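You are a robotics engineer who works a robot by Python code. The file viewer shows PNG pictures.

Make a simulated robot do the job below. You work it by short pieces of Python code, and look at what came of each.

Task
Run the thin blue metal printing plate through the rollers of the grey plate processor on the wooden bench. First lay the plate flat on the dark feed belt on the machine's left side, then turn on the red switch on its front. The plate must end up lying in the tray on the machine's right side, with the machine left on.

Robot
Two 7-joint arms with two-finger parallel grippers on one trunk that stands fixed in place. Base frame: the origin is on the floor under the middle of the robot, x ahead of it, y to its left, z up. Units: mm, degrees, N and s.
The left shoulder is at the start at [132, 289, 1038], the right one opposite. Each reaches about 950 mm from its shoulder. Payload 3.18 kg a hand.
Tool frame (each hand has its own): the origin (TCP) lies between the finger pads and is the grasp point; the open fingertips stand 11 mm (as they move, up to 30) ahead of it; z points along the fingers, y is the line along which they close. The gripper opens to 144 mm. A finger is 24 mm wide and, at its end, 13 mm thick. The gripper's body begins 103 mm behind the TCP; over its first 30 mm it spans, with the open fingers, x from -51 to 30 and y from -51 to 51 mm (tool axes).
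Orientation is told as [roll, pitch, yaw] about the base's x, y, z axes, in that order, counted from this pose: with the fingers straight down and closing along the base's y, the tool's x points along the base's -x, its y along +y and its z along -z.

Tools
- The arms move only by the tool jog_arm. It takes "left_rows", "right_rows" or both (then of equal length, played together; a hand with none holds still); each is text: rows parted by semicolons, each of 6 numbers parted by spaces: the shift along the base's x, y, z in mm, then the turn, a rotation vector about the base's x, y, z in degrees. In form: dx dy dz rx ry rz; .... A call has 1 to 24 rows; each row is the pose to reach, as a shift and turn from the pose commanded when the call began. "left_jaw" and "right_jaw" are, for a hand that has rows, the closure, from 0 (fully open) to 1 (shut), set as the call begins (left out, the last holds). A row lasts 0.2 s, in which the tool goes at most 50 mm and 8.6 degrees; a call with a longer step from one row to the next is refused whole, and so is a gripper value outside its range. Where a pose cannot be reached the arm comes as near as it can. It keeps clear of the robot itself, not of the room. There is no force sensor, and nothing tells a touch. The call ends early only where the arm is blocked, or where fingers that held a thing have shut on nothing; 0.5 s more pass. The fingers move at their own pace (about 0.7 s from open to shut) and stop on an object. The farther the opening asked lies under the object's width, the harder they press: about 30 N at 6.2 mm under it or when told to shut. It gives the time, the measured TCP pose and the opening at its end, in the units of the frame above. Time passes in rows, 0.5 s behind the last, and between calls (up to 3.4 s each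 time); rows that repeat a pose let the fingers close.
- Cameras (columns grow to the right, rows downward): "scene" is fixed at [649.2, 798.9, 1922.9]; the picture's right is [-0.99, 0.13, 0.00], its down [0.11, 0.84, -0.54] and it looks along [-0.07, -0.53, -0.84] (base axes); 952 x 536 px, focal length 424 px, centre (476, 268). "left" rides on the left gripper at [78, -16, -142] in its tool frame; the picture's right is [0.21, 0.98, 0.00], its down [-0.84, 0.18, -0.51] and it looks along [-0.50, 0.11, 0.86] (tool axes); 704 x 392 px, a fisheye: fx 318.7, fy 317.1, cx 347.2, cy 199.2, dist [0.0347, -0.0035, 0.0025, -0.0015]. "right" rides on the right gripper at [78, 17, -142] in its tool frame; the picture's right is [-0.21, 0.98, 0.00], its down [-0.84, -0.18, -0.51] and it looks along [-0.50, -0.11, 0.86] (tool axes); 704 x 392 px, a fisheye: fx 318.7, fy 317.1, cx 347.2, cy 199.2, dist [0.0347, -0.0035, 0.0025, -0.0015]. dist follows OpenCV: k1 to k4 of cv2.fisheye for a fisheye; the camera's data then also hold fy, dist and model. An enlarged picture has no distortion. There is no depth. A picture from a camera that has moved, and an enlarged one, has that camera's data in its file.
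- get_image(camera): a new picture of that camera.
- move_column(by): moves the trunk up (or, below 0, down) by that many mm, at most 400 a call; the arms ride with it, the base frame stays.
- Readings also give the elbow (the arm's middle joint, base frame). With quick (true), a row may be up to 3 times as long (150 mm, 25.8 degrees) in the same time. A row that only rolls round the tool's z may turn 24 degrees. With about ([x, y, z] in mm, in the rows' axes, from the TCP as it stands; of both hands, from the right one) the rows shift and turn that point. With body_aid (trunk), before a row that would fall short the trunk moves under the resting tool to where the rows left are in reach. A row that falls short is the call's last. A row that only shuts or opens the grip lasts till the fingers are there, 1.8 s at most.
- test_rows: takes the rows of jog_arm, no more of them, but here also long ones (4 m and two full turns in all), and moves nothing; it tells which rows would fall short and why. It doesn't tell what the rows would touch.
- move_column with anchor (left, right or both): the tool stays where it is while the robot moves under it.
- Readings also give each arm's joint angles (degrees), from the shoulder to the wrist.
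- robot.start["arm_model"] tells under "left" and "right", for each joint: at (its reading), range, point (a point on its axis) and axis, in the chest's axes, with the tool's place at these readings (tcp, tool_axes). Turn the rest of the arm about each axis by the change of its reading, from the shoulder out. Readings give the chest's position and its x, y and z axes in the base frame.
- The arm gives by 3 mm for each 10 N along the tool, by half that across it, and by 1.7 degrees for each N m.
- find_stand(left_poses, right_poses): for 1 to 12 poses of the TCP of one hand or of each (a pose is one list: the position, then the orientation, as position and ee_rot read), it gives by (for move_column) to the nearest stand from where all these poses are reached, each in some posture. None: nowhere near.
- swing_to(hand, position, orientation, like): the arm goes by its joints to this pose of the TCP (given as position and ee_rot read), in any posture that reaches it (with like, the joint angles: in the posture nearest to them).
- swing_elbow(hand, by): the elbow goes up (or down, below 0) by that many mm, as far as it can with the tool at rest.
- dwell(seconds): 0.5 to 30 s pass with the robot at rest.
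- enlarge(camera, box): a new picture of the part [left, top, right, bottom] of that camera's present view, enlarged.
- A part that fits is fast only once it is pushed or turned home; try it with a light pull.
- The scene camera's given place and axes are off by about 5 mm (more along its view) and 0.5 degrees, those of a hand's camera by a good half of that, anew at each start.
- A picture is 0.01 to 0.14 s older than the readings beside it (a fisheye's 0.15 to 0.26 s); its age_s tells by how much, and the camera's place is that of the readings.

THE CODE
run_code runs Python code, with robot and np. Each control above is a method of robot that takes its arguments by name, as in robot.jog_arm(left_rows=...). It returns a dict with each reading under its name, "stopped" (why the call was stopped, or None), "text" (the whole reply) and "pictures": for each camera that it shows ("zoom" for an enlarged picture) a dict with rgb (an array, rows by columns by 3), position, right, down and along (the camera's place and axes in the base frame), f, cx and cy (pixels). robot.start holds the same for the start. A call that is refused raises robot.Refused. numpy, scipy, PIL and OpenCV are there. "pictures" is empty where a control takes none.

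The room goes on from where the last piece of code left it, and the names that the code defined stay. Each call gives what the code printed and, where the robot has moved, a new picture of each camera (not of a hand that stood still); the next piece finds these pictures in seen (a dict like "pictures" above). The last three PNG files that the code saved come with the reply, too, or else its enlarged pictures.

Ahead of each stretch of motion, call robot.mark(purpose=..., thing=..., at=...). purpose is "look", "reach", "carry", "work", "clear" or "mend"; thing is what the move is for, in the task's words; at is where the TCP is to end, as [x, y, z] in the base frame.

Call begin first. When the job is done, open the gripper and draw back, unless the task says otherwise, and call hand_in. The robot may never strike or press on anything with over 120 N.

Request:
begin()

```text
The code runs in /workdir/runs/start0.
time_s: 0.0
left_position: [416.1, 268.1, 1115.1]
left_ee_rot: [0.1, 0.0, 0.0]
left_width: 144.0
left_joint angles: [156.2, 51.1, -82.0, 114.0, -106.9, 149.6, -166.8]
left_elbow: [315.5, 553.2, 1215.4]
right_position: [410.0, -86.4, 1156.0]
right_ee_rot: [0.0, 0.2, 0.0]
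right_width: 143.7
right_joint angles: [158.4, 22.8, -79.8, 98.7, -93.8, 136.2, -143.8]
right_elbow: [373.0, -400.4, 1287.4]
trunk travel left (down, up): [-125.0, 244.0]
chest position: [114.7, -0.8, 1046.5]
chest axes: [[0.9171, -0.0002, -0.3986], [0.0002, 1.0, 0.0], [0.3986, -0.0001, 0.9171]]
at 0 s; pictures: scene, right, left
```

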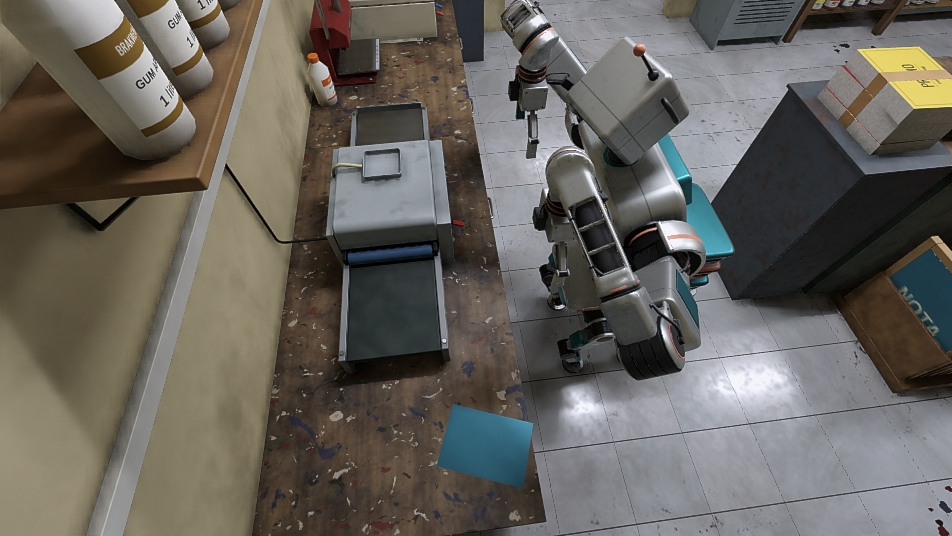

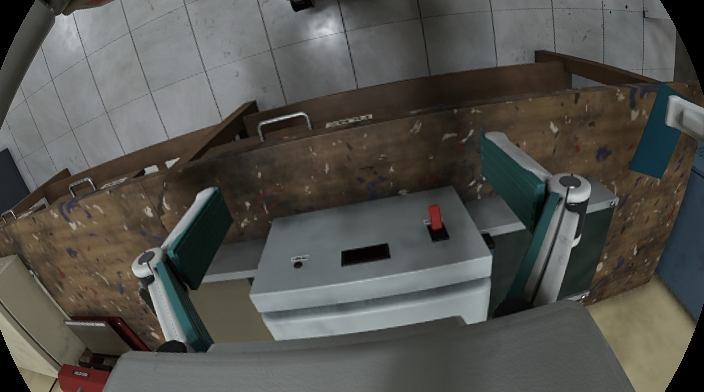

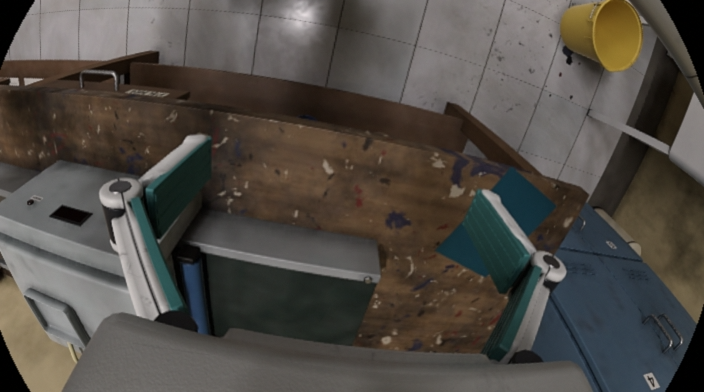

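```python
import json
s=robot.start
print(s.keys())
for k,p in s['pictures'].items():
    print(k,{a:b for a,b in p.items() if a!='rgb'})
print(s['arm_model'])
z1=robot.enlarge(camera='scene',box=[410,380,570,510])
z2=robot.enlarge(camera='scene',box=[310,200,500,390])
z3=robot.enlarge(camera='left',box=[410,130,610,310])
print(z1['text'])
print({a:b for a,b in z1['pictures']['zoom'].items() if a!='rgb'})
```

```text
dict_keys(['stopped', 'text', 'time_s', 'left_position', 'left_ee_rot', 'left_width', 'left_joint angles', 'left_elbow', 'right_position', 'right_ee_rot', 'right_width', 'right_joint angles', 'right_elbow', 'trunk travel left (down, up)', 'chest position', 'chest axes', 'pictures', 'arm_model'])
scene {'position': array([ 649.2,  798.9, 1922.9]), 'right': array([-0.9918,  0.1281,  0.    ]), 'down': array([ 0.1082,  0.8376, -0.5355]), 'along': array([-0.0686, -0.5311, -0.8445]), 'f': 424.5, 'cx': 476.0, 'cy': 268.0, 'age_s': 0.081}
right {'position': array([ 331.2,  -69.9, 1299.4]), 'right': array([ 2.098e-01,  9.777e-01, -1.000e-04]), 'down': array([ 0.8424, -0.1807,  0.5078]), 'along': array([ 0.4965, -0.1066, -0.8615]), 'f': 318.7, 'cx': 347.2, 'cy': 199.2, 'fy': 317.1, 'dist': array([ 0.0347, -0.0035,  0.0025, -0.0015]), 'model': 'fisheye', 'age_s': 0.211}
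left {'position': array([ 338.3,  252.9, 1258. ]), 'right': array([-2.100e-01,  9.777e-01, -6.000e-04]), 'down': array([0.842 , 0.1812, 0.5082]), 'along': array([ 0.497 ,  0.1062, -0.8612]), 'f': 318.7, 'cx': 347.2, 'cy': 199.2, 'fy': 317.1, 'dist': array([ 0.0347, -0.0035,  0.0025, -0.0015]), 'model': 'fisheye', 'age_s': 0.166}
{'left': {'at': [156.24, 51.06, -82.04, 114.01, -106.9, 149.58, -166.77], 'range': [[-66.0, 170.0], [-23.0, 147.0], [-147.0, 147.0], [2.0, 144.0], [-164.0, 164.0], [-164.0, 164.0], [-172.0, 172.0]], 'point': [[20.0, 215.6, 0.0], [20.0, 288.6, 0.0], [47.7, 373.5, 62.8], [117.9, 552.2, 233.2], [134.4, 471.4, 308.9], [149.2, 269.1, 414.2], [171.1, 269.1, 363.7]], 'axis': [[0.0, -1.0, 0.0], [-0.9153, 0.0, 0.4029], [-0.2532, -0.7778, -0.5752], [0.9498, -0.087, -0.3004], [-0.0647, 0.8851, -0.4609], [-0.0178, 0.8434, 0.537], [-0.3984, 0.0006, 0.9172]], 'slides': [False, False, False, False, False, False, False], 'tcp': [249.2, 269.0, 183.9], 'tool_axes': [[-0.9172, -0.0007, -0.3984], [-0.0004, 1.0, -0.0009], [0.3984, -0.0006, -0.9172]]}, 'right': {'at': [158.41, 22.8, -79.8, 98.73, -93.8, 136.21, -143.81], 'range': [[-66.0, 170.0], [-23.0, 147.0], [-147.0, 147.0], [2.0, 144.0], [-164.0, 164.0], [-164.0, 164.0], [-172.0, 172.0]], 'point': [[20.0, -215.6, 0.0], [20.0, -288.6, 0.0], [57.1, -330.9, 93.6], [142.7, -401.3, 325.2], [144.9, -306.2, 384.3], [127.7, -87.8, 449.3], [149.5, -87.8, 398.8]], 'axis': [[0.0, -1.0, 0.0], [0.9299, 0.0, -0.3679], [0.3392, -0.3875, 0.8572], [-0.9404, -0.1633, 0.2983], [-0.0756, 0.9556, 0.2847], [-0.2703, 0.6992, -0.6619], [0.3973, 0.0002, -0.9177]], 'slides': [False, False, False, False, False, False, False], 'tcp': [227.4, -87.8, 219.0], 'tool_axes': [[-0.9177, 0.0005, -0.3973], [0.0003, 1.0, 0.0004], [0.3973, 0.0002, -0.9177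]]}}
4.12 times; it has an f, cx and cy of its own
{'position': array([ 649.2,  798.9, 1922.9]), 'right': array([-0.9918,  0.1281,  0.    ]), 'down': array([ 0.1082,  0.8376, -0.5355]), 'along': array([-0.0686, -0.5311, -0.8445]), 'f': 1750.4, 'cx': 418.3, 'cy': -461.8, 'age_s': 0.081}
at 0 s; pictures: 002_zoom.png, 003_zoom.png, 004_zoom.png
```

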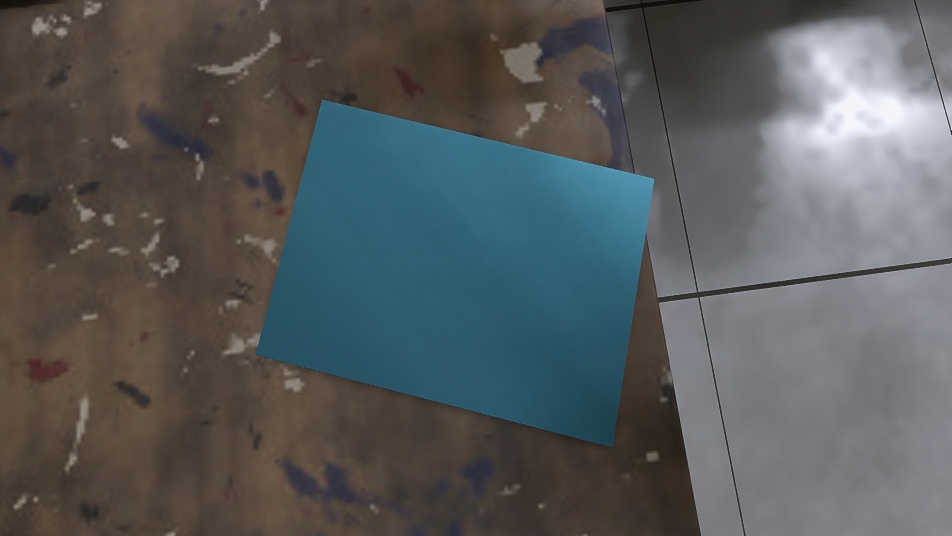

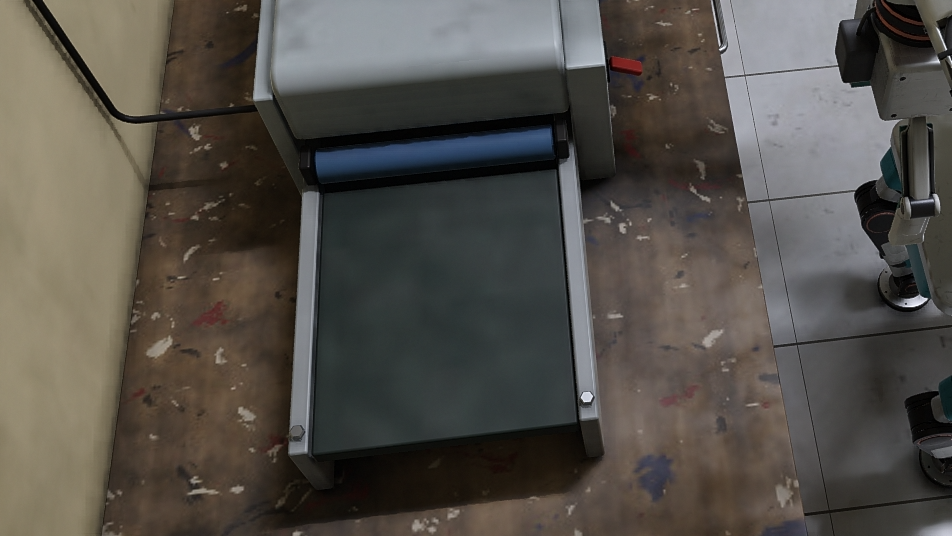

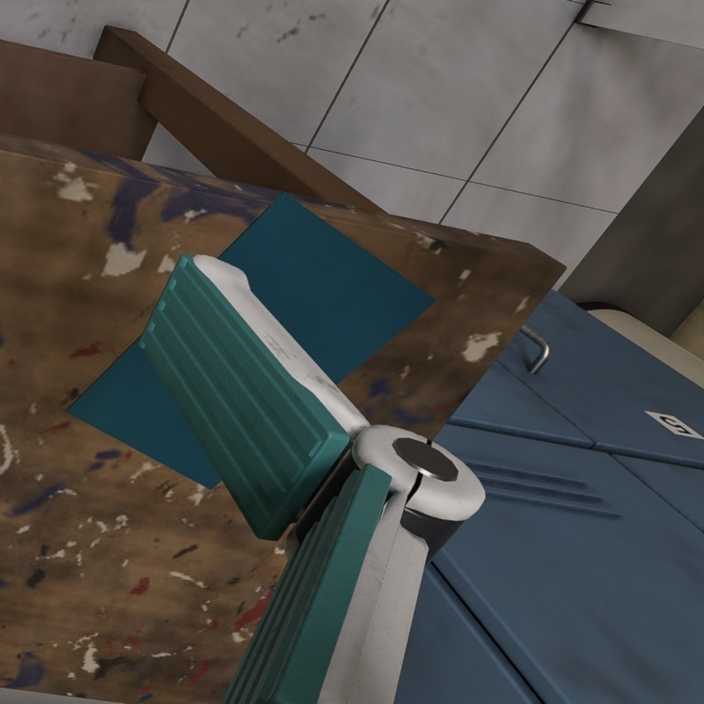

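```python
import cv2
from PIL import Image
from scipy.spatial.transform import Rotation as Rot
np.set_printoptions(precision=1,suppress=True)
def ray(p,u,v):
    if p.get('model')=='fisheye':
        K=np.array([[p['f'],0,p['cx']],[0,p['fy'],p['cy']],[0,0,1.]])
        x,y=cv2.fisheye.undistortPoints(np.array([[[u,v]]],float),K,np.array(p['dist'],float))[0,0]
    else:
        x=(u-p['cx'])/p['f'];y=(v-p['cy'])/p.get('fy',p['f'])
    d=x*np.array(p['right'])+y*np.array(p['down'])+np.array(p['along'])
    return np.array(p['position'],float),d/np.linalg.norm(d)
def onz(p,u,v,z):
    o,d=ray(p,u,v);return o+d*(z-o[2])/d[2]
def tri(*obs):
    A=np.zeros((3,3));b=np.zeros(3);rs=[ray(*o) for o in obs]
    for o,d in rs:
        M=np.eye(3)-np.outer(d,d);A+=M;b+=M@o
    X=np.linalg.solve(A,b)
    return X,[round(float(np.linalg.norm(np.cross(X-o,d))),1) for o,d in rs]
def proj(p,X):
    X=np.atleast_2d(np.array(X,float))-p['position']
    c=np.stack([X@p['right'],X@p['down'],X@p['along']],1)
    if p.get('model')=='fisheye':
        r=np.hypot(c[:,0],c[:,1]);th=np.arctan2(r,c[:,2]);k=p['dist']
        td=th*(1+k[0]*th**2+k[1]*th**4+k[2]*th**6+k[3]*th**8)
        return np.stack([p['cx']+p['f']*td*c[:,0]/r,p['cy']+p['fy']*td*c[:,1]/r],1)
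    return np.stack([p['cx']+p['f']*c[:,0]/c[:,2],p['cy']+p.get('fy',p['f'])*c[:,1]/c[:,2]],1)
Z1=z1['pictures']['zoom'];Z2=z2['pictures']['zoom'];Z3=z3['pictures']['zoom']
S0=s['pictures']['scene'];L0=s['pictures']['left'];R0=s['pictures']['right']
print({a:b for a,b in Z3.items() if a!='rgb'})
for n,a,b in [('near -y',(654,179),(285,193)),('near +y',(612,447),(436,300)),('far -y',(322,100),(66,409))]:
    print(n,tri((Z1,*a),(Z3,*b)))
print('bench corner',tri((S0,546,521),(Z3,566,267)))
print('blob',tri((Z1,523,62),(Z3,122,260)))
print('red',tri((Z1,407,82),(Z3,87,350)))
z4=robot.enlarge(camera='right',box=[390,175,490,275])
z5=robot.enlarge(camera='scene',box=[410,185,500,275])
z6=robot.enlarge(camera='left',box=[170,180,410,380])
Z4=z4['pictures']['zoom'];Z5=z5['pictures']['zoom'];Z6=z6['pictures']['zoom']
```

```text
{'position': array([ 338.3,  252.9, 1258. ]), 'right': array([-0.2,  1. , -0. ]), 'down': array([0.8, 0.2, 0.5]), 'along': array([ 0.5,  0.1, -0.9]), 'f': 782.4, 'cx': -156.4, 'cy': 279.9, 'age_s': 0.166}
near -y (array([477.2, 573.4, 799.4]), [3.9, 3.9])
near +y (array([529.9, 715.2, 798.8]), [3.4, 3.4])
far -y (array([674.7, 498.8, 799.9]), [3.6, 3.6])
bench corner (array([489.4, 787.5, 796.7]), [2.6, 2.6])
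blob (array([545.5, 491.2, 798.5]), [4.0, 4.0])
red (array([620.2, 494.6, 799.6]), [3.6, 3.6])
at 0 s; pictures: 005_zoom.png, 006_zoom.png, 007_zoom.png
```

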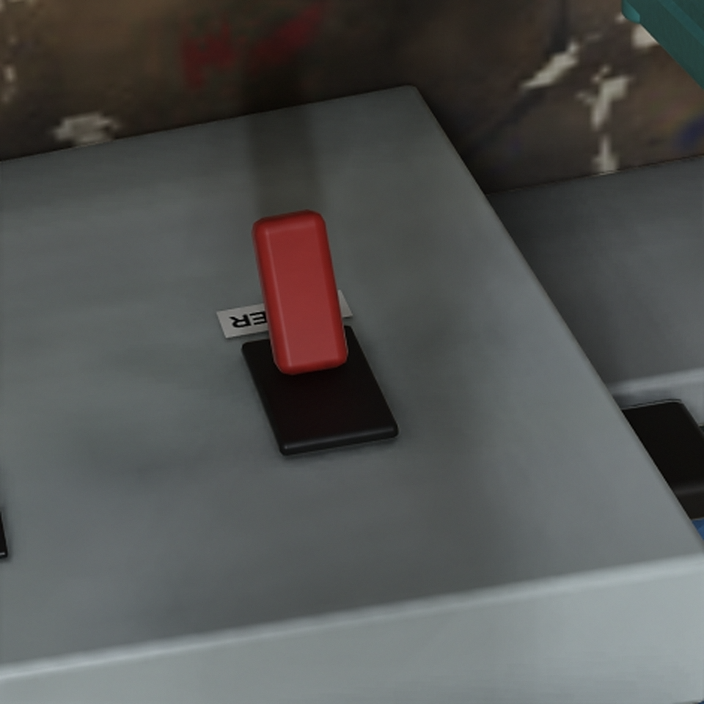

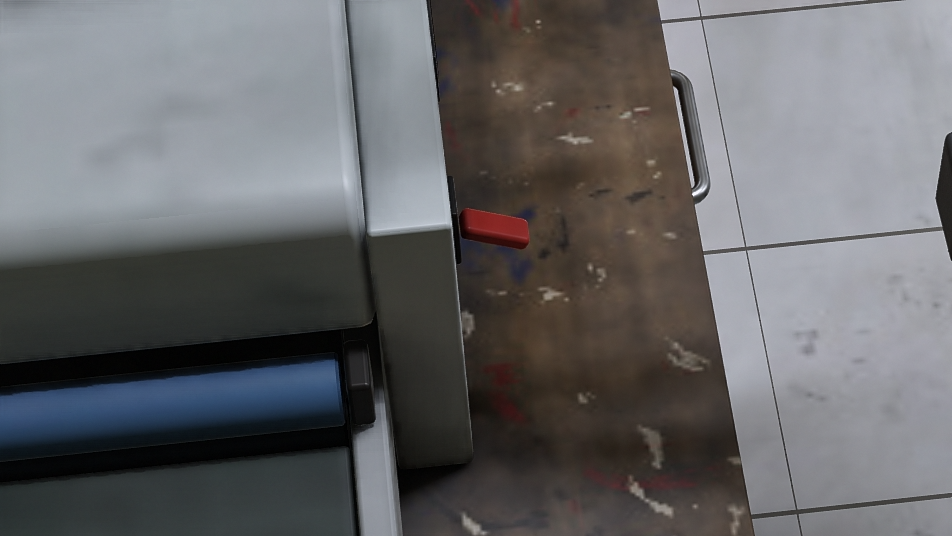

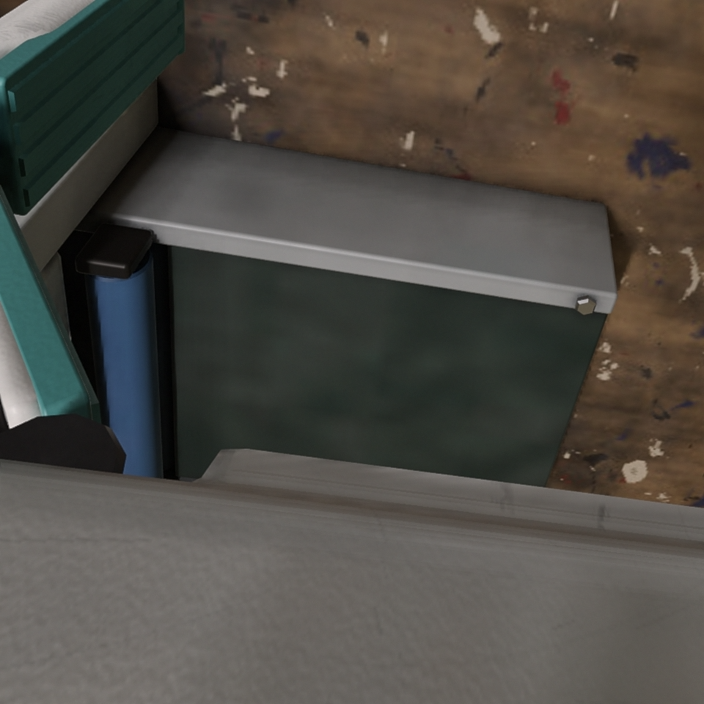

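```python
print('bolt',tri((Z2,587,398),(Z6,585,305)))
print('rail top end outer',tri((Z2,600,416),(Z6,616,293)))
print('rail bottom end outer',tri((Z2,604,455),(Z6,606,205)))
print('blue blob',tri((Z2,655,476),(Z6,656,156)))
print('switch tip',tri((Z5,527,232),(Z4,288,217)))
print('switch base',tri((Z5,463,220),(Z4,311,367)))
print('panel bottom corner',tri((Z5,472,461),(Z4,414,85)))
print('panel top corner',tri((Z5,449,227),(R0,491,254)))
for n,uv in dict(a=(654,179),b=(612,447),c=(256,354),d=(322,100),e1=(604,0),e2=(700,535),e3=(635,174),e4=(646,236)).items():
    print(n,onz(Z1,*uv,800))
for uv in [(453,5),(467,90),(484,180),(500,268),(520,378),(546,521)]:
    print('edge',onz(S0,*uv,800))
for n,uv in dict(a=(285,193),b=(436,300),d=(66,409),c=(209,489),e1=(0,150),e2=(566,267),e3=(278,202)).items():
    print('L',n,onz(Z3,*uv,800))
z7=robot.enlarge(camera='scene',box=[325,310,465,385])
z8=robot.enlarge(camera='scene',box=[325,230,465,305])
z9=robot.enlarge(camera='scene',box=[320,85,470,175])
Z7=z7['pictures']['zoom'];Z8=z8['pictures']['zoom'];Z9=z9['pictures']['zoom']
```

```text
bolt (array([677.8, 362.9, 901.5]), [4.2, 4.2])
rail top end outer (array([667.7, 380.5, 897.5]), [3.9, 3.9])
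rail bottom end outer (array([669.6, 382.8, 804.2]), [4.5, 4.5])
blue blob (array([623.2, 408.1, 798.4]), [4.7, 4.7])
switch tip (array([586.3,   4.2, 917.2]), [2.5, 2.5])
switch base (array([617.9,   3.7, 931.4]), [2.4, 2.4])
panel bottom corner (array([625.8,  63.4, 804. ]), [3.2, 3.2])
panel top corner (array([626.1,  61.7, 998.5]), [1.2, 1.2])
a [473.8 575.3 800. ]
b [527.  716.8 800. ]
c [724.9 642.3 800. ]
d [672.1 501.4 800. ]
e1 [483.7 461.1 800. ]
e2 [486.4 766.2 800. ]
e3 [484.8 570.9 800. ]
e4 [485.2 607.3 800. ]
edge [  469.8 -1515.9   800. ]
edge [ 480.9 -804.1  800. ]
edge [ 481.2 -276.3  800. ]
edge [483.4 102.3 800. ]
edge [485.5 455.4 800. ]
edge [487.4 788.5 800. ]
L a [480.5 571.  800. ]
L b [532.4 712.3 800. ]
L d [677.7 496.8 800. ]
L c [732.1 638.7 800. ]
L e1 [491.  384.4 800. ]
L e2 [490.5 782.4 800. ]
L e3 [487.2 569.7 800. ]
at 0 s; pictures: 008_zoom.png, 009_zoom.png, 010_zoom.png
```

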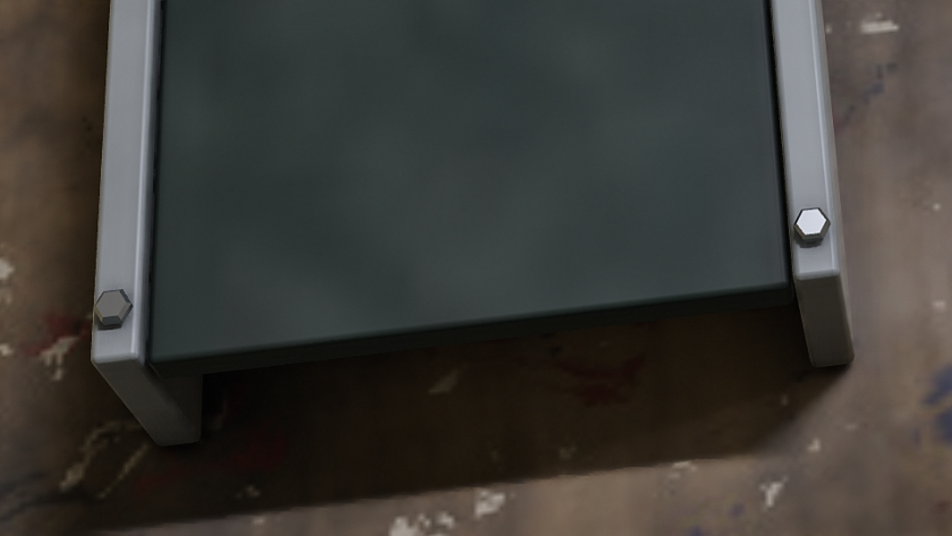

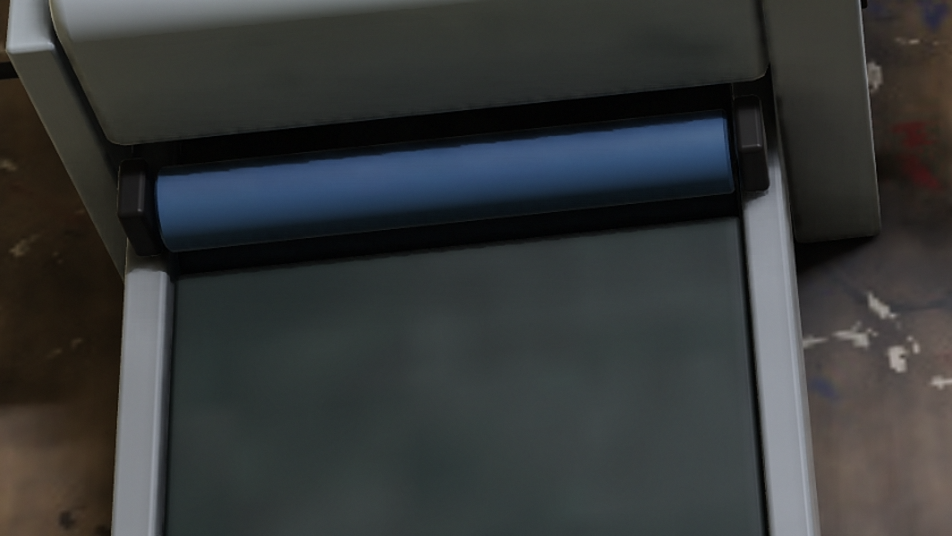

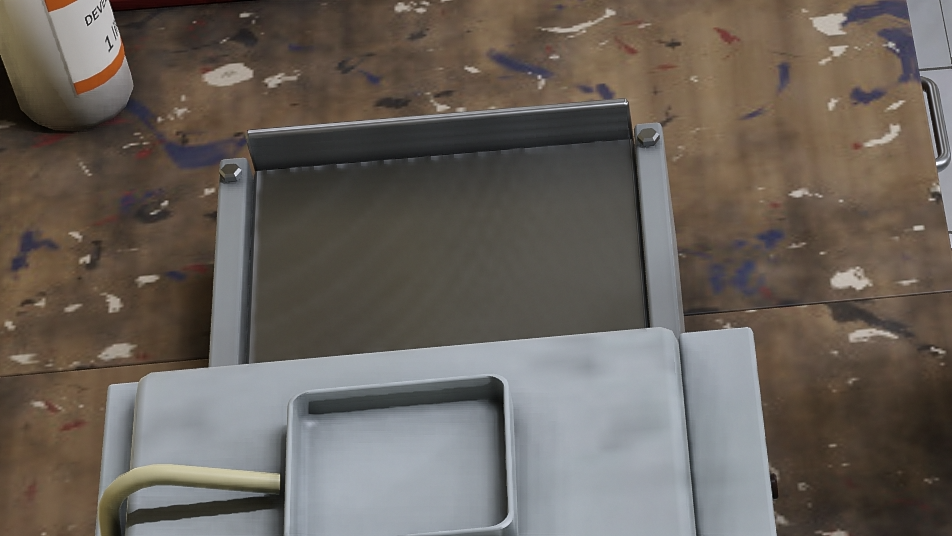

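```python
for z in (885,890):
    print(z,[onz(Z7,*uv,z) for uv in [(786,284),(152,360)]],[onz(Z8,*uv,z) for uv in [(739,217),(178,280)]])
print('rails',[onz(Z7,*uv,897) for uv in [(838,274),(795,277),(140,360),(92,361)]],[onz(Z8,*uv,897) for uv in [(744,200),(168,272)]])
print('rail feet',[onz(Z7,*uv,800) for uv in [(853,364),(811,367),(200,442),(158,445)]])
print('L belt',[onz(Z6,*uv,890) for uv in [(607,314),(546,485),(173,248),(177,478)]])
print('roller',tri((Z8,750,120),(Z6,110,268)))
print(robot.jog_arm.__doc__)
print(robot.test_rows.__doc__)
print([m for m in dir(robot) if not m.startswith('_')])
za=robot.enlarge(camera='scene',box=[480,120,760,420])
zb=robot.enlarge(camera='left',box=[380,60,640,260])
zc=robot.enlarge(camera='right',box=[600,60,704,200])
```

```text
885 [array([687.5, 382.4, 885. ]), array([925.1, 382. , 885. ])] [array([684.3, 102.8, 885. ]), array([923.2, 104.3, 885. ])]
890 [array([687.3, 384.4, 890. ]), array([923.7, 384. , 890. ])] [array([684.2, 106.1, 890. ]), array([921.8, 107.6, 890. ])]
rails [array([667.4, 385.8, 897. ]), array([683.5, 384.9, 897. ]), array([926.3, 386.2, 897. ]), array([943.9, 384.3, 897. ])] [array([681.1, 102.4, 897. ]), array([924.3, 107.7, 897. ])]
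rail feet [array([666.7, 385.8, 800. ]), array([683.6, 384.9, 800. ]), array([927.6, 384.6, 800. ]), array([944.1, 383.7, 800. ])]
L belt [array([697.5, 379.8, 890. ]), array([886.5, 380.8, 890. ]), array([699.4, 100.8, 890. ]), array([938.2,  98.7, 890. ])]
roller (array([674.6,  87.4, 936.6]), [1.6, 1.6])
None
None
['Refused', 'start']
at 0 s; pictures: 011_zoom.png, 012_zoom.png, 013_zoom.png
```

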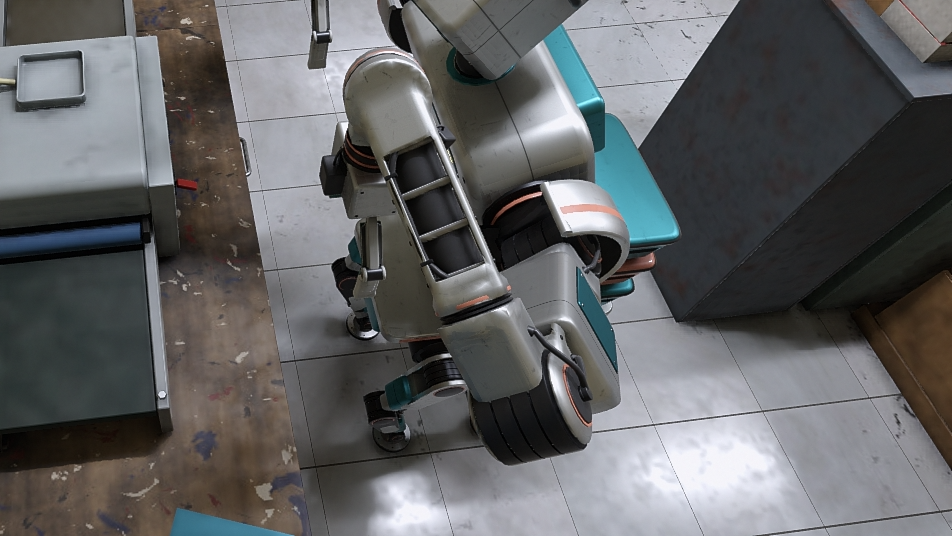

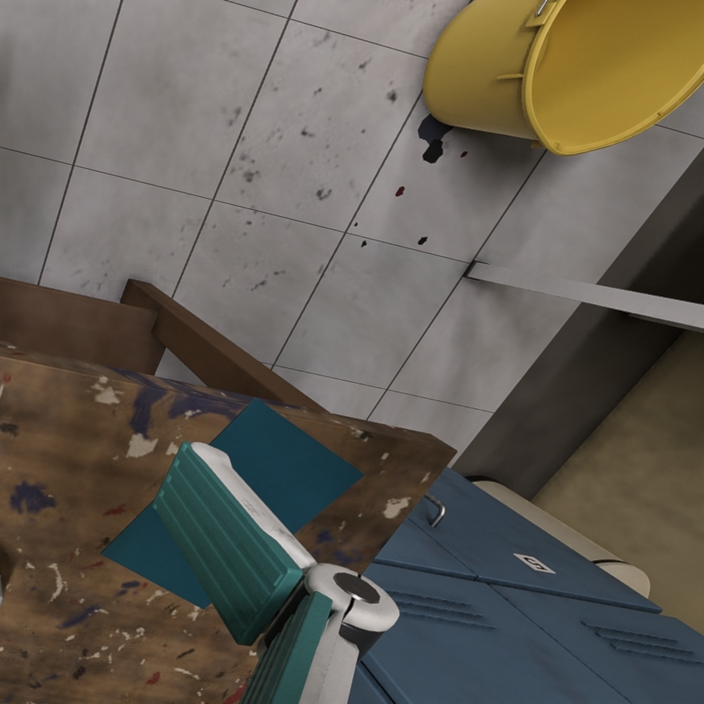

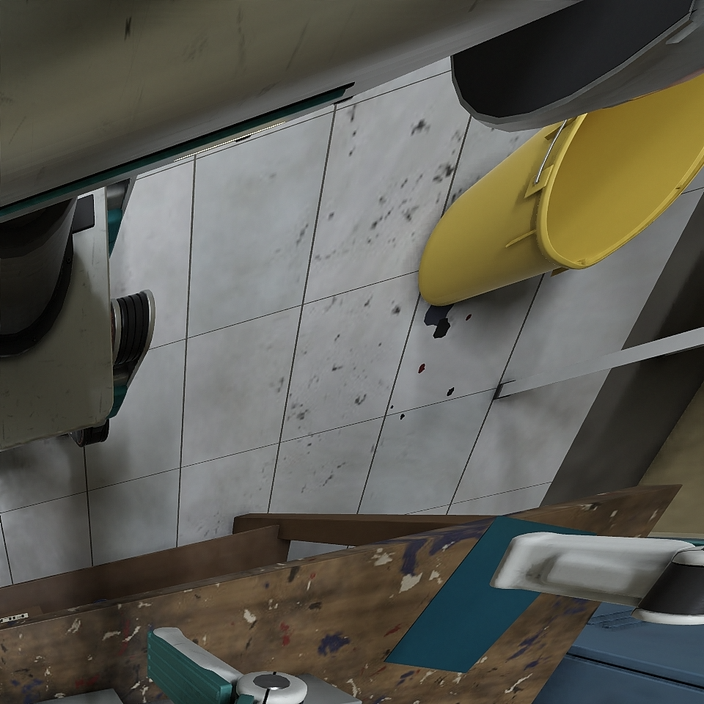

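```python
R_base=np.array([[-1,0,0],[0,1,0],[0,0,-1.]])
def R_from_rpy(rpy): return Rot.from_euler('xyz',rpy,degrees=True).as_matrix()@R_base
def rpy_from_R(R): return Rot.from_matrix(R@R_base.T).as_euler('xyz',degrees=True)
def Rtool(head,pitch=0,up=-1):
    h=np.radians(head);p=np.radians(pitch)
    z=np.array([np.cos(h)*np.cos(p),np.sin(h)*np.cos(p),-np.sin(p)])
    u=np.array([np.cos(h)*np.sin(p),np.sin(h)*np.sin(p),np.cos(p)])
    y=up*u
    return np.stack([np.cross(y,z),y,z],1)
AM=s['arm_model']
def fk(side,q,cp,ca):
    m=AM[side];R=np.eye(3);t=np.zeros(3);pts=[]
    for i in range(7):
        p=np.array(m['point'][i]);a=np.array(m['axis'][i]);a=a/np.linalg.norm(a)
        pts.append(R@p+t)
        Ri=Rot.from_rotvec(a*np.radians(q[i]-m['at'][i])).as_matrix()
        t=R@(p-Ri@p)+t;R=R@Ri
    C=np.array(ca).T;cp=np.array(cp)
    return C@(R@np.array(m['tcp'])+t)+cp, C@R@np.array(m['tool_axes']).T,[C@p+cp for p in pts]
P,Rr,pts=fk('left',s['left_joint angles'],s['chest position'],s['chest axes']);print(P,Rr,pts)
from scipy.optimize import least_squares
def ik(side,P,R,q0,cp,ca,w=0.02):
    rg=np.array(AM[side]['range']);q0=np.clip(q0,rg[:,0]+.1,rg[:,1]-.1)
    def f(q):
        p,r,_=fk(side,q,cp,ca)
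        return np.r_[p-P,5*np.degrees(Rot.from_matrix(r@R.T).as_rotvec()),w*(q-q0)]
    r=least_squares(f,q0,bounds=(rg[:,0],rg[:,1]),max_nfev=60)
    return r.x,np.linalg.norm(r.fun[:6])
def rowtxt(rows): return '; '.join(' '.join(f'{v:.2f}' for v in r) for r in rows)
def rel(P0,R0_,P,R): return np.r_[np.array(P)-P0,np.degrees(Rot.from_matrix(R@R0_.T).as_rotvec())]
PL=np.array(s['left_position']);RL=R_from_rpy(s['left_ee_rot'])
for up in (-1,1):
    print('UP',up)
    g=([450,578,801],Rtool(10,0,up));pl=([740,410,892],Rtool(-58,0,up));pl2=([808,410,892],Rtool(-90,0,up))
    for n,(P,R) in dict(g=g,pl=pl,pl2=pl2).items():
        print(n,rpy_from_R(R),robot.find_stand(left_poses=[list(map(float,np.r_[P,rpy_from_R(R)]))])['text'])
    print(robot.test_rows(left_rows=rowtxt([rel(PL,RL,[390,570,830],g[1]),rel(PL,RL,*g),rel(PL,RL,[450,578,930],g[1]),rel(PL,RL,[740,430,930],pl[1]),rel(PL,RL,*pl)]))['text'])
```

```text
[ 416.6  268.3 1115.8] [[-1. -0. -0.]
 [-0.  1. -0.]
 [ 0. -0. -1.]] [array([ 133.1,  214.8, 1038.5]), array([ 133.1,  287.8, 1038.5]), array([ 183.5,  372.7, 1085. ]), array([ 315.9,  551.5, 1213.1]), array([ 361.2,  470.8, 1276. ]), array([ 416.8,  268.6, 1366.9]), array([ 416.7,  268.5, 1311.9])]
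UP -1
g [-90.   0. 100.] by: 0.0
pl [-90.   0.  32.] by: -100.0
pl2 [-90.   0.   0.] by: None
left hand would fall short: row 1, 2, 3, 4, 5 (row 1: joint 4 at its end (1 is at the shoulder); short by 268.0 mm and 82.0 degrees; another posture of the arm reaches the last pose; with body_aid the robot looks for a place from which the rows are in reach)
UP 1
g [ 90.   0. -80.] by: 0.0
pl [  90.    0. -148.] by: -100.0
pl2 [ 90.   0. 180.] by: None
left hand would fall short: row 1, 2, 3, 4, 5 (row 1: joint 1, 7 at its end (1 is at the shoulder); short by 346.0 mm and 95.0 degrees; another posture of the arm reaches the last pose; with body_aid the robot looks for a place from which the rows are in reach)
at 0 s; pictures: scene
```

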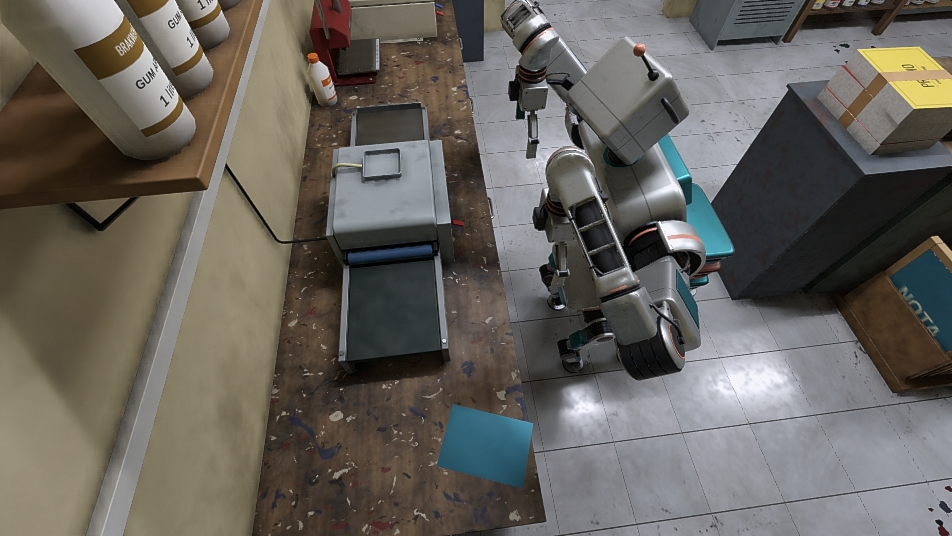

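```python
import time
cp0=s['chest position'];ca0=s['chest axes']
def _rot(a,t):
    K=np.array([[0,-a[2],a[1]],[a[2],0,-a[0]],[-a[1],a[0],0]]);return np.eye(3)+np.sin(t)*K+(1-np.cos(t))*K@K
_M={k:dict(p=np.array(m['point']),a=np.array(m['axis'])/np.linalg.norm(m['axis'],axis=1)[:,None],at=np.array(m['at']),tcp=np.array(m['tcp']),T=np.array(m['tool_axes']).T,rg=np.array(m['range'])) for k,m in AM.items()}
def fkj(side,q,cp,ca):
    m=_M[side];R=np.array(ca).T;t=np.array(cp,float);pts=[];ax=[]
    for i in range(7):
        p=m['p'][i];pts.append(R@p+t);ax.append(R@m['a'][i])
        Ri=_rot(m['a'][i],np.radians(q[i]-m['at'][i]));t=R@(p-Ri@p)+t;R=R@Ri
    P=R@m['tcp']+t;pts=np.array(pts);ax=np.array(ax)
    J=np.vstack([np.cross(ax,P-pts).T,300*ax.T])
    return P,R@m['T'],pts,J
def ik(side,P,R,q0,cp,ca,n=80):
    rg=_M[side]['rg'];q=np.array(q0,float)
    for _ in range(n):
        p,r,pts,J=fkj(side,q,cp,ca)
        e=np.r_[np.array(P)-p,300*Rot.from_matrix(R@r.T).as_rotvec()]
        if np.linalg.norm(e)<.3:break
        free=np.ones(7)
        for _k in range(2):
            Jf=J*free
            dq=np.degrees(Jf.T@np.linalg.solve(Jf@Jf.T+100*np.eye(6),e))
            bad=((q<=rg[:,0]+1e-6)&(dq<0))|((q>=rg[:,1]-1e-6)&(dq>0))
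            if not bad.any():break
            free[bad]=0
        dq*=min(1,20/np.abs(dq).max());q=np.clip(q+dq,rg[:,0],rg[:,1])
    return q,np.linalg.norm(e),pts
rng=np.random.default_rng(0)
def survey(side,P,R,cp=cp0,ca=ca0,N=60,show=10):
    rg=_M[side]['rg'];out=[]
    for _ in range(N):
        q,e,pts=ik(side,P,R,rng.uniform(rg[:,0],rg[:,1]),cp,ca,50)
        if e<1:out.append((q,pts[3]))
    out.sort(key=lambda a:(a[0][5]>0,a[1][2]))
    print(len(out),'solutions')
    for i in np.unique(np.linspace(0,len(out)-1,show).astype(int)) if out else []:print('  ',out[i][0].round(),out[i][1].round())
t=time.time()
for up in (-1,):
    for n,(P,R) in dict(g10=([450,578,801],Rtool(10,0,up)),gm10=([450,585,801],Rtool(-10,0,up)),pl=([740,410,892],Rtool(-58,0,up)),pl2=([808,410,892],Rtool(-58,0,up)),pl3=([770,410,892],Rtool(-75,0,up))).items():
        print(n,up);survey('left',P,R)
print(time.time()-t)
```

```text
g10 -1
44 solutions
   [ 20. -14.  74. 131. 100. -80.  52.] [119. 232. 678.]
   [-21.  11.  45. 131.  98. -19.  40.] [-97. 382. 770.]
   [-31.  22.  40. 131. 164.  -2. -29.] [-122.  445.  829.]
   [ 131.  138. -144.  131.  -82.  -30. -120.] [-106.  544.  936.]
   [  18.  -13.   72.  131. -123.   77. -172.] [107. 235. 678.]
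   [  12.  -11.   68.  131. -119.   69. -168.] [ 70. 248. 681.]
   [ -30.   21.   41.  131.  -57.    4. -172.] [-120.  437.  821.]
   [-32.  24.  40. 131.  30.   3. 103.] [-123.  452.  836.]
   [138.  51. 143. 131.  51. 164.   7.] [ 338.  582. 1106.]
   [ -7. 111. -54. 131.  73. 117.  28.] [ 205.  636. 1123.]
gm10 -1
41 solutions
   [  24.    0.   79.  117.  124. -108.   62.] [141. 322. 675.]
   [ -7.  13.  59. 117. 128. -64.  38.] [-28. 393. 728.]
   [-33.  32.  47. 117. 164. -34.  -4.] [-103.  498.  856.]
   [ -66.   55.   46.  117. -118.  -45.  -65.] [ -56.  599. 1015.]
   [  72.  111. -112.  117.  -86.  -72.  -72.] [  47.  637. 1100.]
   [ -27.  121.  -49.  117.  -33. -131.  -47.] [ 278.  611. 1130.]
   [  25.    0.   79.  117. -127.  109.  172.] [148. 321. 675.]
   [-66.  55.  46. 117.  39.  45.  91.] [ -56.  599. 1015.]
   [136.  49. 135. 117.  34. 164.  15.] [ 345.  578. 1103.]
   [-13. 116. -55. 117.  55. 116.  45.] [ 228.  626. 1137.]
pl -1
35 solutions
   [  59.   21.   30.   74.  128. -116.   63.] [351. 432. 783.]
   [ 56.  56. -21.  73. 164. -71.  27.] [273. 582. 872.]
   [  81.   68.  -68.   74. -164.  -64.    4.] [277. 615. 961.]
   [ -49.  119.   35.   73. -117.  -74.  -18.] [ 322.  599. 1071.]
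   [ 132.   19.  147.   73.  -19. -138.    3.] [ 463.  421. 1121.]
   [ 53.  47.  -6.  73. -73.  79. 172.] [281. 553. 836.]
   [ 115.   67. -118.   73.    7.   68.  131.] [ 299.  613. 1029.]
   [125.  11. 134.  73.  51. 164.  61.] [ 484.  378. 1089.]
   [-44. 124.  22.  74.  30.  80. 113.] [ 339.  584. 1094.]
   [-41. 147. -14.  73.  50. 112.  91.] [ 418.  492. 1140.]
pl2 -1
36 solutions
   [  69.   30.    9.   53.  134. -100.   45.] [375. 476. 840.]
   [ 70.  44. -22.  53. 157. -83.  31.] [350. 532. 876.]
   [  89.   56.  -72.   53. -164.  -73.    9.] [347. 571. 954.]
   [ -62.  128.   47.   53. -116.  -80.   -8.] [ 377.  560. 1038.]
   [ 72.  46. -28.  53. -63.  80. 162.] [348. 541. 886.]
   [ 90.   7.  73.  53. 148. 151. 118.] [465. 359. 903.]
   [ 85.  55. -62.  53. -32.  74. 152.] [345. 568. 939.]
   [-66. 126.  58.  53.  11.  78. 130.] [ 370.  566. 1024.]
   [ 120.   51. -137.   53.   21.   82.  125.] [ 381.  556. 1043.]
   [-52. 147.  -3.  53.  52. 106. 106.] [ 435.  487. 1087.]
pl3 -1
30 solutions
   [  85.   25.   31.   29.  133. -146.   61.] [430. 458. 910.]
   [  84.   36.  -15.   29.  164. -124.   44.] [407. 496. 916.]
   [  84.   36.  -15.   28.  164. -124.   44.] [407. 496. 916.]
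   [  95.   45.  -76.   29. -150. -113.   26.] [400. 524. 959.]
   [ 106.   44. -117.   29. -117. -115.   19.] [410. 522. 990.]
   [ 112.   25.  146.   28.   -0. -152.   37.] [ 456.  456. 1007.]
   [ -66.  142.   24.   29.  -78. -124.   17.] [ 427.  503. 1013.]
   [ -65.  147.    1.   28.  -51. -133.   21.] [ 440.  485. 1017.]
   [ 98.  45. -87.  29. -36. 113. 130.] [402. 525. 967.]
   [-65. 147.   1.  28.  31. 133. 103.] [ 439.  485. 1017.]
2.2172510623931885
at 0 s; pictures: none, as the robot has not moved
```

```python
q0=np.array(s['left_joint angles'])
def tip_pose(tip,head,pitch,up,half=72,ahead=11):
    R=Rtool(head,pitch,up);u=R[:,1]*up
    return np.array(tip,float)-ahead*R[:,2]-half*u,R
def interp(A,B,n):
    rv=Rot.from_matrix(B[1]@A[1].T).as_rotvec()
    return [(np.array(A[0])+(np.array(B[0])-np.array(A[0]))*t,Rot.from_rotvec(rv*t).as_matrix()@A[1]) for t in np.linspace(0,1,n+1)[1:]]
def follow(side,q,seq,cp=cp0,ca=ca0,n=10):
    out=[];rg=_M[side]['rg'];marg=999;worst=0;m6=999
    for A,B in zip(seq[:-1],seq[1:]):
        for P,R in interp(A,B,n):
            q,e,pts=ik(side,P,R,q,cp,ca,20);worst=max(worst,e);marg=min(marg,(q-rg[:,0]).min(),(rg[:,1]-q).min());m6=min(m6,abs(q[5]))
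        out.append((q.copy(),pts[3]))
    return out,worst,marg,m6
res={}
for up in (-1,1):
    seq=[tip_pose([535,597,850],8,22,up),tip_pose([535,597,800],8,22,up),tip_pose([497,597,800],8,22,up),([452,594,801],Rtool(8,0,up)),([470,590,930],Rtool(0,0,up)),([755,440,925],Rtool(-61.5,0,up)),([756,420,890],Rtool(-61.5,0,up)),([800,465,890],Rtool(-61.5,0,up)),([800,415,890],Rtool(-61.5,0,up))]
    rg=_M['left']['rg'];c=[]
    for _ in range(150):
        q,e,pts=ik('left',*seq[0],rng.uniform(rg[:,0],rg[:,1]),cp0,ca0,50)
        if e<1:c.append((np.linalg.norm(q-q0),q,pts[3]))
    c.sort(key=lambda a:a[0]);res[up]=c
    print('UP',up)
    for d,q,el in c[:24:2]:
        o,w,mg,m6=follow('left',q,seq)
        print(round(d),q.round(),el.round(),'| err',round(w,1),'marg',round(mg),'m6',round(m6),'grasp',o[2][0].round(),'place',o[5][0].round(),o[5][1].round())
r=robot.test_rows(left_rows='0 100 0 0 0 0');print({k:v for k,v in r.items() if k!='pictures'})
```

```text
UP -1
173 [ 158.  147. -133.  132. -142.   42.  -96.] [-59. 505. 817.] | err 23.7 marg 0 m6 0 grasp [ 143.  147. -136.  125. -164.   -8.  -49.] place [ 106.   63. -105.   62. -141.  -77.   -1.] [ 322.  599. 1005.]
173 [ 158.  147. -133.  132. -142.   42.  -96.] [-59. 505. 817.] | err 23.7 marg 0 m6 0 grasp [ 143.  147. -136.  125. -164.   -8.  -49.] place [ 106.   63. -105.   62. -141.  -77.   -1.] [ 322.  599. 1005.]
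179 [ 153.  143. -133.  132. -145.   37.  -87.] [-66. 525. 844.] | err 23.7 marg 0 m6 0 grasp [ 143.  147. -136.  125. -164.   -8.  -49.] place [ 106.   63. -105.   62. -141.  -77.   -1.] [ 322.  599. 1005.]
192 [ 144.  136. -133.  132. -154.   29.  -68.] [-69. 556. 895.] | err 23.7 marg 0 m6 0 grasp [ 143.  147. -136.  125. -164.   -8.  -49.] place [ 106.   63. -105.   62. -141.  -77.   -1.] [ 322.  599. 1005.]
196 [ 141.  135. -132.  132. -157.   28.  -62.] [-69. 563. 908.] | err 23.7 marg 0 m6 0 grasp [ 143.  147. -136.  125. -164.   -8.  -49.] place [ 106.   63. -105.   62. -141.  -77.   -1.] [ 322.  599. 1005.]
198 [ 140.  134. -132.  132. -159.   27.  -60.] [-68. 566. 914.] | err 23.7 marg 0 m6 0 grasp [ 143.  147. -136.  125. -164.   -8.  -49.] place [ 106.   63. -105.   62. -141.  -77.   -1.] [ 322.  599. 1005.]
198 [ 140.  134. -132.  132. -159.   27.  -59.] [-68. 567. 915.] | err 23.7 marg 0 m6 0 grasp [ 143.  147. -136.  125. -164.   -8.  -49.] place [ 106.   63. -105.   62. -141.  -77.   -1.] [ 322.  599. 1005.]
200 [ 139.  133. -132.  132. -161.   26.  -57.] [-68. 568. 918.] | err 23.7 marg 0 m6 0 grasp [ 143.  147. -136.  125. -164.   -8.  -49.] place [ 106.   63. -105.   62. -141.  -77.   -1.] [ 322.  599. 1005.]
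201 [ 139.  133. -132.  132. -161.   26.  -56.] [-67. 570. 921.] | err 23.7 marg 0 m6 0 grasp [ 143.  147. -136.  125. -164.   -8.  -49.] place [ 106.   63. -105.   62. -141.  -77.   -1.] [ 322.  599. 1005.]
203 [ 137.  132. -131.  132. -164.   26.  -52.] [-66. 573. 928.] | err 23.7 marg 0 m6 0 grasp [ 143.  147. -136.  125. -164.   -8.  -49.] place [ 106.   63. -105.   62. -141.  -77.   -1.] [ 322.  599. 1005.]
216 [  27.   -1.   66.  132. -163.  104. -163.] [171. 310. 676.] | err 165.4 marg 0 m6 78 grasp [  17.   -9.   72.  127. -121.   78. -172.] place [  48.   37.   12.   73.  -97.   87. -172.] [259. 552. 820.]
218 [  19.    3.   61.  132. -156.   93. -152.] [119. 336. 677.] | err 165.4 marg 0 m6 78 grasp [  17.   -9.   72.  127. -121.   78. -172.] place [  48.   37.   12.   73.  -97.   87. -172.] [259. 552. 820.]
code6:28: RuntimeWarning: divide by zero encountered in scalar divide
  dq*=min(1,20/np.abs(dq).max());q=np.clip(q+dq,rg[:,0],rg[:,1])
UP 1
273 [ 130.  128. -129.  132.   15.  -23.  -23.] [-59. 589. 961.] | err 33.3 marg 0 m6 3 grasp [ 136.  143. -141.  127. -101.  -20.   74.] place [ 127.   55. -147.   62. -110.  -86.  169.] [ 354.  577. 1065.]
273 [ 129.  128. -129.  132.   13.  -23.  -21.] [-58. 590. 965.] | err 33.3 marg 0 m6 3 grasp [ 136.  143. -141.  127. -101.  -20.   74.] place [ 127.   55. -147.   62. -110.  -86.  169.] [ 354.  577. 1065.]
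276 [ 124.  125. -126.  132.    2.  -23.   -8.] [-50. 600. 987.] | err 33.3 marg 0 m6 3 grasp [ 136.  143. -141.  127. -101.  -20.   74.] place [ 127.   55. -147.   62. -110.  -86.  169.] [ 354.  577. 1065.]
276 [  47.  115.  -78.  132.  115.   50. -136.] [  88.  630. 1158.] | err 0.3 marg 10 m6 48 grasp [  51.  108.  -99.  127.   76.   88. -139.] place [ 68.  56. -37.  62. -49.  79. -22.] [304. 580. 902.]
277 [ 143.  136. -132.  132.   39.  -29.  -51.] [-69. 559. 900.] | err 33.3 marg 0 m6 3 grasp [ 136.  143. -141.  127. -101.  -20.   74.] place [ 127.   55. -147.   62. -110.  -86.  169.] [ 354.  577. 1065.]
278 [ 119.  124. -124.  132.   -5.  -24.    2.] [ -44.  605. 1003.] | err 33.3 marg 0 m6 3 grasp [ 136.  143. -141.  127. -101.  -20.   74.] place [ 127.   55. -147.   62. -110.  -86.  169.] [ 354.  577. 1065.]
280 [ 118.  123. -124.  132.   -8.  -24.    5.] [ -41.  608. 1009.] | err 33.3 marg 0 m6 3 grasp [ 136.  143. -141.  127. -101.  -20.   74.] place [ 127.   55. -147.   62. -110.  -86.  169.] [ 354.  577. 1065.]
283 [  28.   -1.   66.  132. -164.  105.   16.] [175. 308. 676.] | err 0.3 marg 0 m6 96 grasp [  31.  -12.   83.  127. -134.   96.   -2.] place [  64.   26.   24.   62. -124.  116.  -20.] [363. 458. 812.]
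283 [  28.   -1.   66.  132. -164.  105.   16.] [175. 308. 676.] | err 0.3 marg 0 m6 96 grasp [  31.  -12.   83.  127. -133.   96.   -2.] place [  64.   26.   23.   62. -124.  116.  -20.] [363. 459. 812.]
285 [ 152.  142. -133.  132.   53.  -36.  -67.] [-67. 529. 851.] | err 33.3 marg 0 m6 3 grasp [ 136.  143. -141.  127. -101.  -20.   74.] place [ 127.   55. -147.   62. -110.  -86.  169.] [ 354.  577. 1065.]
288 [  -0.  127.  -52.  132.  104.   78. -124.] [ 231.  592. 1215.] | err 0.3 marg 1 m6 77 grasp [   6.  110.  -65.  127.   73.  108. -144.] place [-46. 143.  -5.  62.  43. 111. -81.] [ 415.  509. 1108.]
291 [ 157.  146. -133.  132.   59.  -41.  -73.] [-61. 509. 822.] | err 33.3 marg 0 m6 3 grasp [ 136.  143. -141.  127. -101.  -20.   74.] place [ 127.   55. -147.   62. -110.  -86.  169.] [ 354.  577. 1065.]
{'stopped': None, 'text': 'left hand would fall short: row 1 (row 1: joint 1, 7 at its end (1 is at the shoulder); short by 61.0 mm and 0.0 degrees; another posture of the arm reaches the last pose; with body_aid the robot looks for a place from which the rows are in reach)', 'left hand would fall short': 'row 1 (row 1: joint 1, 7 at its end (1 is at the shoulder); short by 61.0 mm and 0.0 degrees; another posture of the arm reaches the last pose; with body_aid the robot looks for a place from which the rows are in reach)'}
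at 0 s; pictures: scene
```

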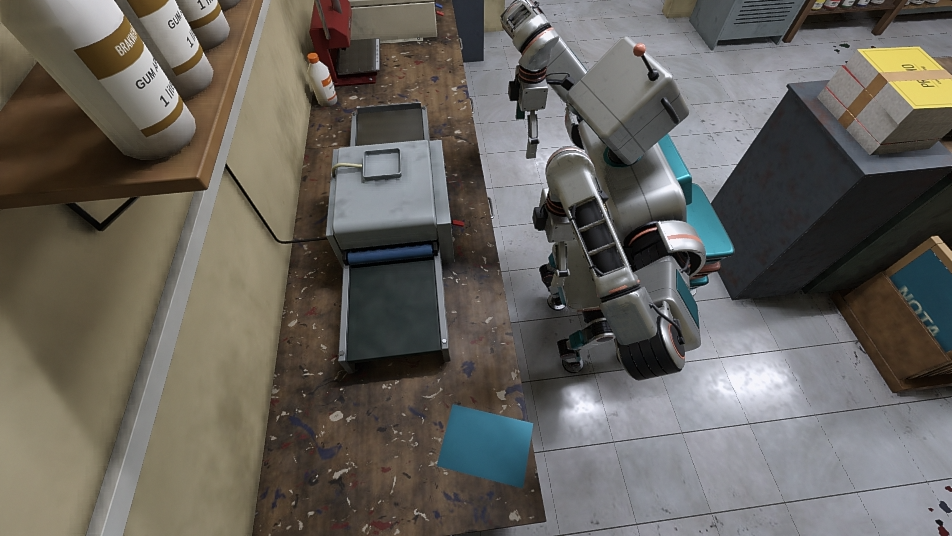

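```python
import warnings;warnings.filterwarnings('ignore')
def swingpath(side,qa,qb,cp=cp0,ca=ca0,verbose=False):
    Ps=[];clr=999
    for t in np.linspace(0,1,21):
        P,R,pts,_=fkj(side,qa+(qb-qa)*t,cp,ca);Ps.append(P)
        if verbose and round(t*20)%2==0: print(round(t,1),P.round(),'wrist',pts[5].round(),'elbow',pts[3].round())
    Ps=np.array(Ps);d=Ps[-1]-Ps[0];L=np.linalg.norm(d);d/=L
    tt=np.clip((Ps-Ps[0])@d,0,L)
    return np.linalg.norm(Ps-Ps[0]-tt[:,None]*d,axis=1).max(),Ps[:,2].min(),Ps[:,0].max()
res={}
for up in (-1,1):
    seq=[([420,580,850],Rtool(8,22,up)),tip_pose([535,597,830],8,22,up),tip_pose([535,597,800],8,22,up),tip_pose([497,597,800],8,22,up),([452,594,801],Rtool(8,0,up)),([470,590,930],Rtool(0,0,up)),([755,440,925],Rtool(-61.5,0,up)),([756,420,890],Rtool(-61.5,0,up)),([800,465,890],Rtool(-61.5,0,up)),([800,415,890],Rtool(-61.5,0,up))]
    rg=_M['left']['rg'];c=[]
    for _ in range(120):
        try:
            q,e,pts=ik('left',*seq[0],rng.uniform(rg[:,0],rg[:,1]),cp0,ca0,50)
            if e<1:
                o,w,mg,m6=follow('left',q,seq,n=6)
                if w<1 and mg>8 and m6>20:c.append((np.linalg.norm(q-q0),q,pts[3],o,mg,m6))
        except Exception as ex: pass
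    c.sort(key=lambda a:a[0]);res[up]=c
    print('UP',up,len(c))
    for d,q,el,o,mg,m6 in c[::max(1,len(c)//14)]:
        print(round(d),q.round(),el.round(),'marg',round(mg),'m6',round(m6),'grasp',o[3][0].round(),'place',o[6][0].round(),o[6][1].round(),'swing',np.round(swingpath('left',q0,q)))
```

```text
UP -1 0
UP 1 0
at 0 s; pictures: none, as the robot has not moved
```

```python
res={}
H=3
for up in (-1,1):
    seq=[tip_pose([535,597,880],H,22,up),tip_pose([535,597,830],H,22,up),tip_pose([535,597,800],H,22,up),tip_pose([497,597,800],H,22,up),([452,594,801],Rtool(H,0,up)),([540,580,900],Rtool(-15,0,up)),([755,440,925],Rtool(H-69.5,0,up)),([756,420,890],Rtool(H-69.5,0,up)),([795,465,890],Rtool(H-69.5,0,up)),([795,415,890],Rtool(H-69.5,0,up))]
    print(seq[0][0])
    rg=_M['left']['rg'];c=[]
    for _ in range(120):
        try:
            q,e,pts=ik('left',*seq[0],rng.uniform(rg[:,0],rg[:,1]),cp0,ca0,50)
            if e<1:
                o,w,mg,m6=follow('left',q,seq,n=6)
                if w<1 and mg>4 and m6>15:c.append((np.linalg.norm(q-q0),q,pts[3],o,mg,m6))
        except Exception as ex: pass
    c.sort(key=lambda a:a[0]);res[up]=c
    print('UP',up,len(c))
    for d,q,el,o,mg,m6 in c[::max(1,len(c)//14)]:
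        print(round(d),q.round(),el.round(),'marg',round(mg),'m6',round(m6),'grasp',o[3][0].round(),'place',o[6][0].round(),o[6][1].round(),'swing',np.round(swingpath('left',q0,q)))
```

```text
[497.9 595.1 817.4]
UP -1 0
[497.9 595.1 817.4]
UP 1 0
at 0 s; pictures: none, as the robot has not moved
```

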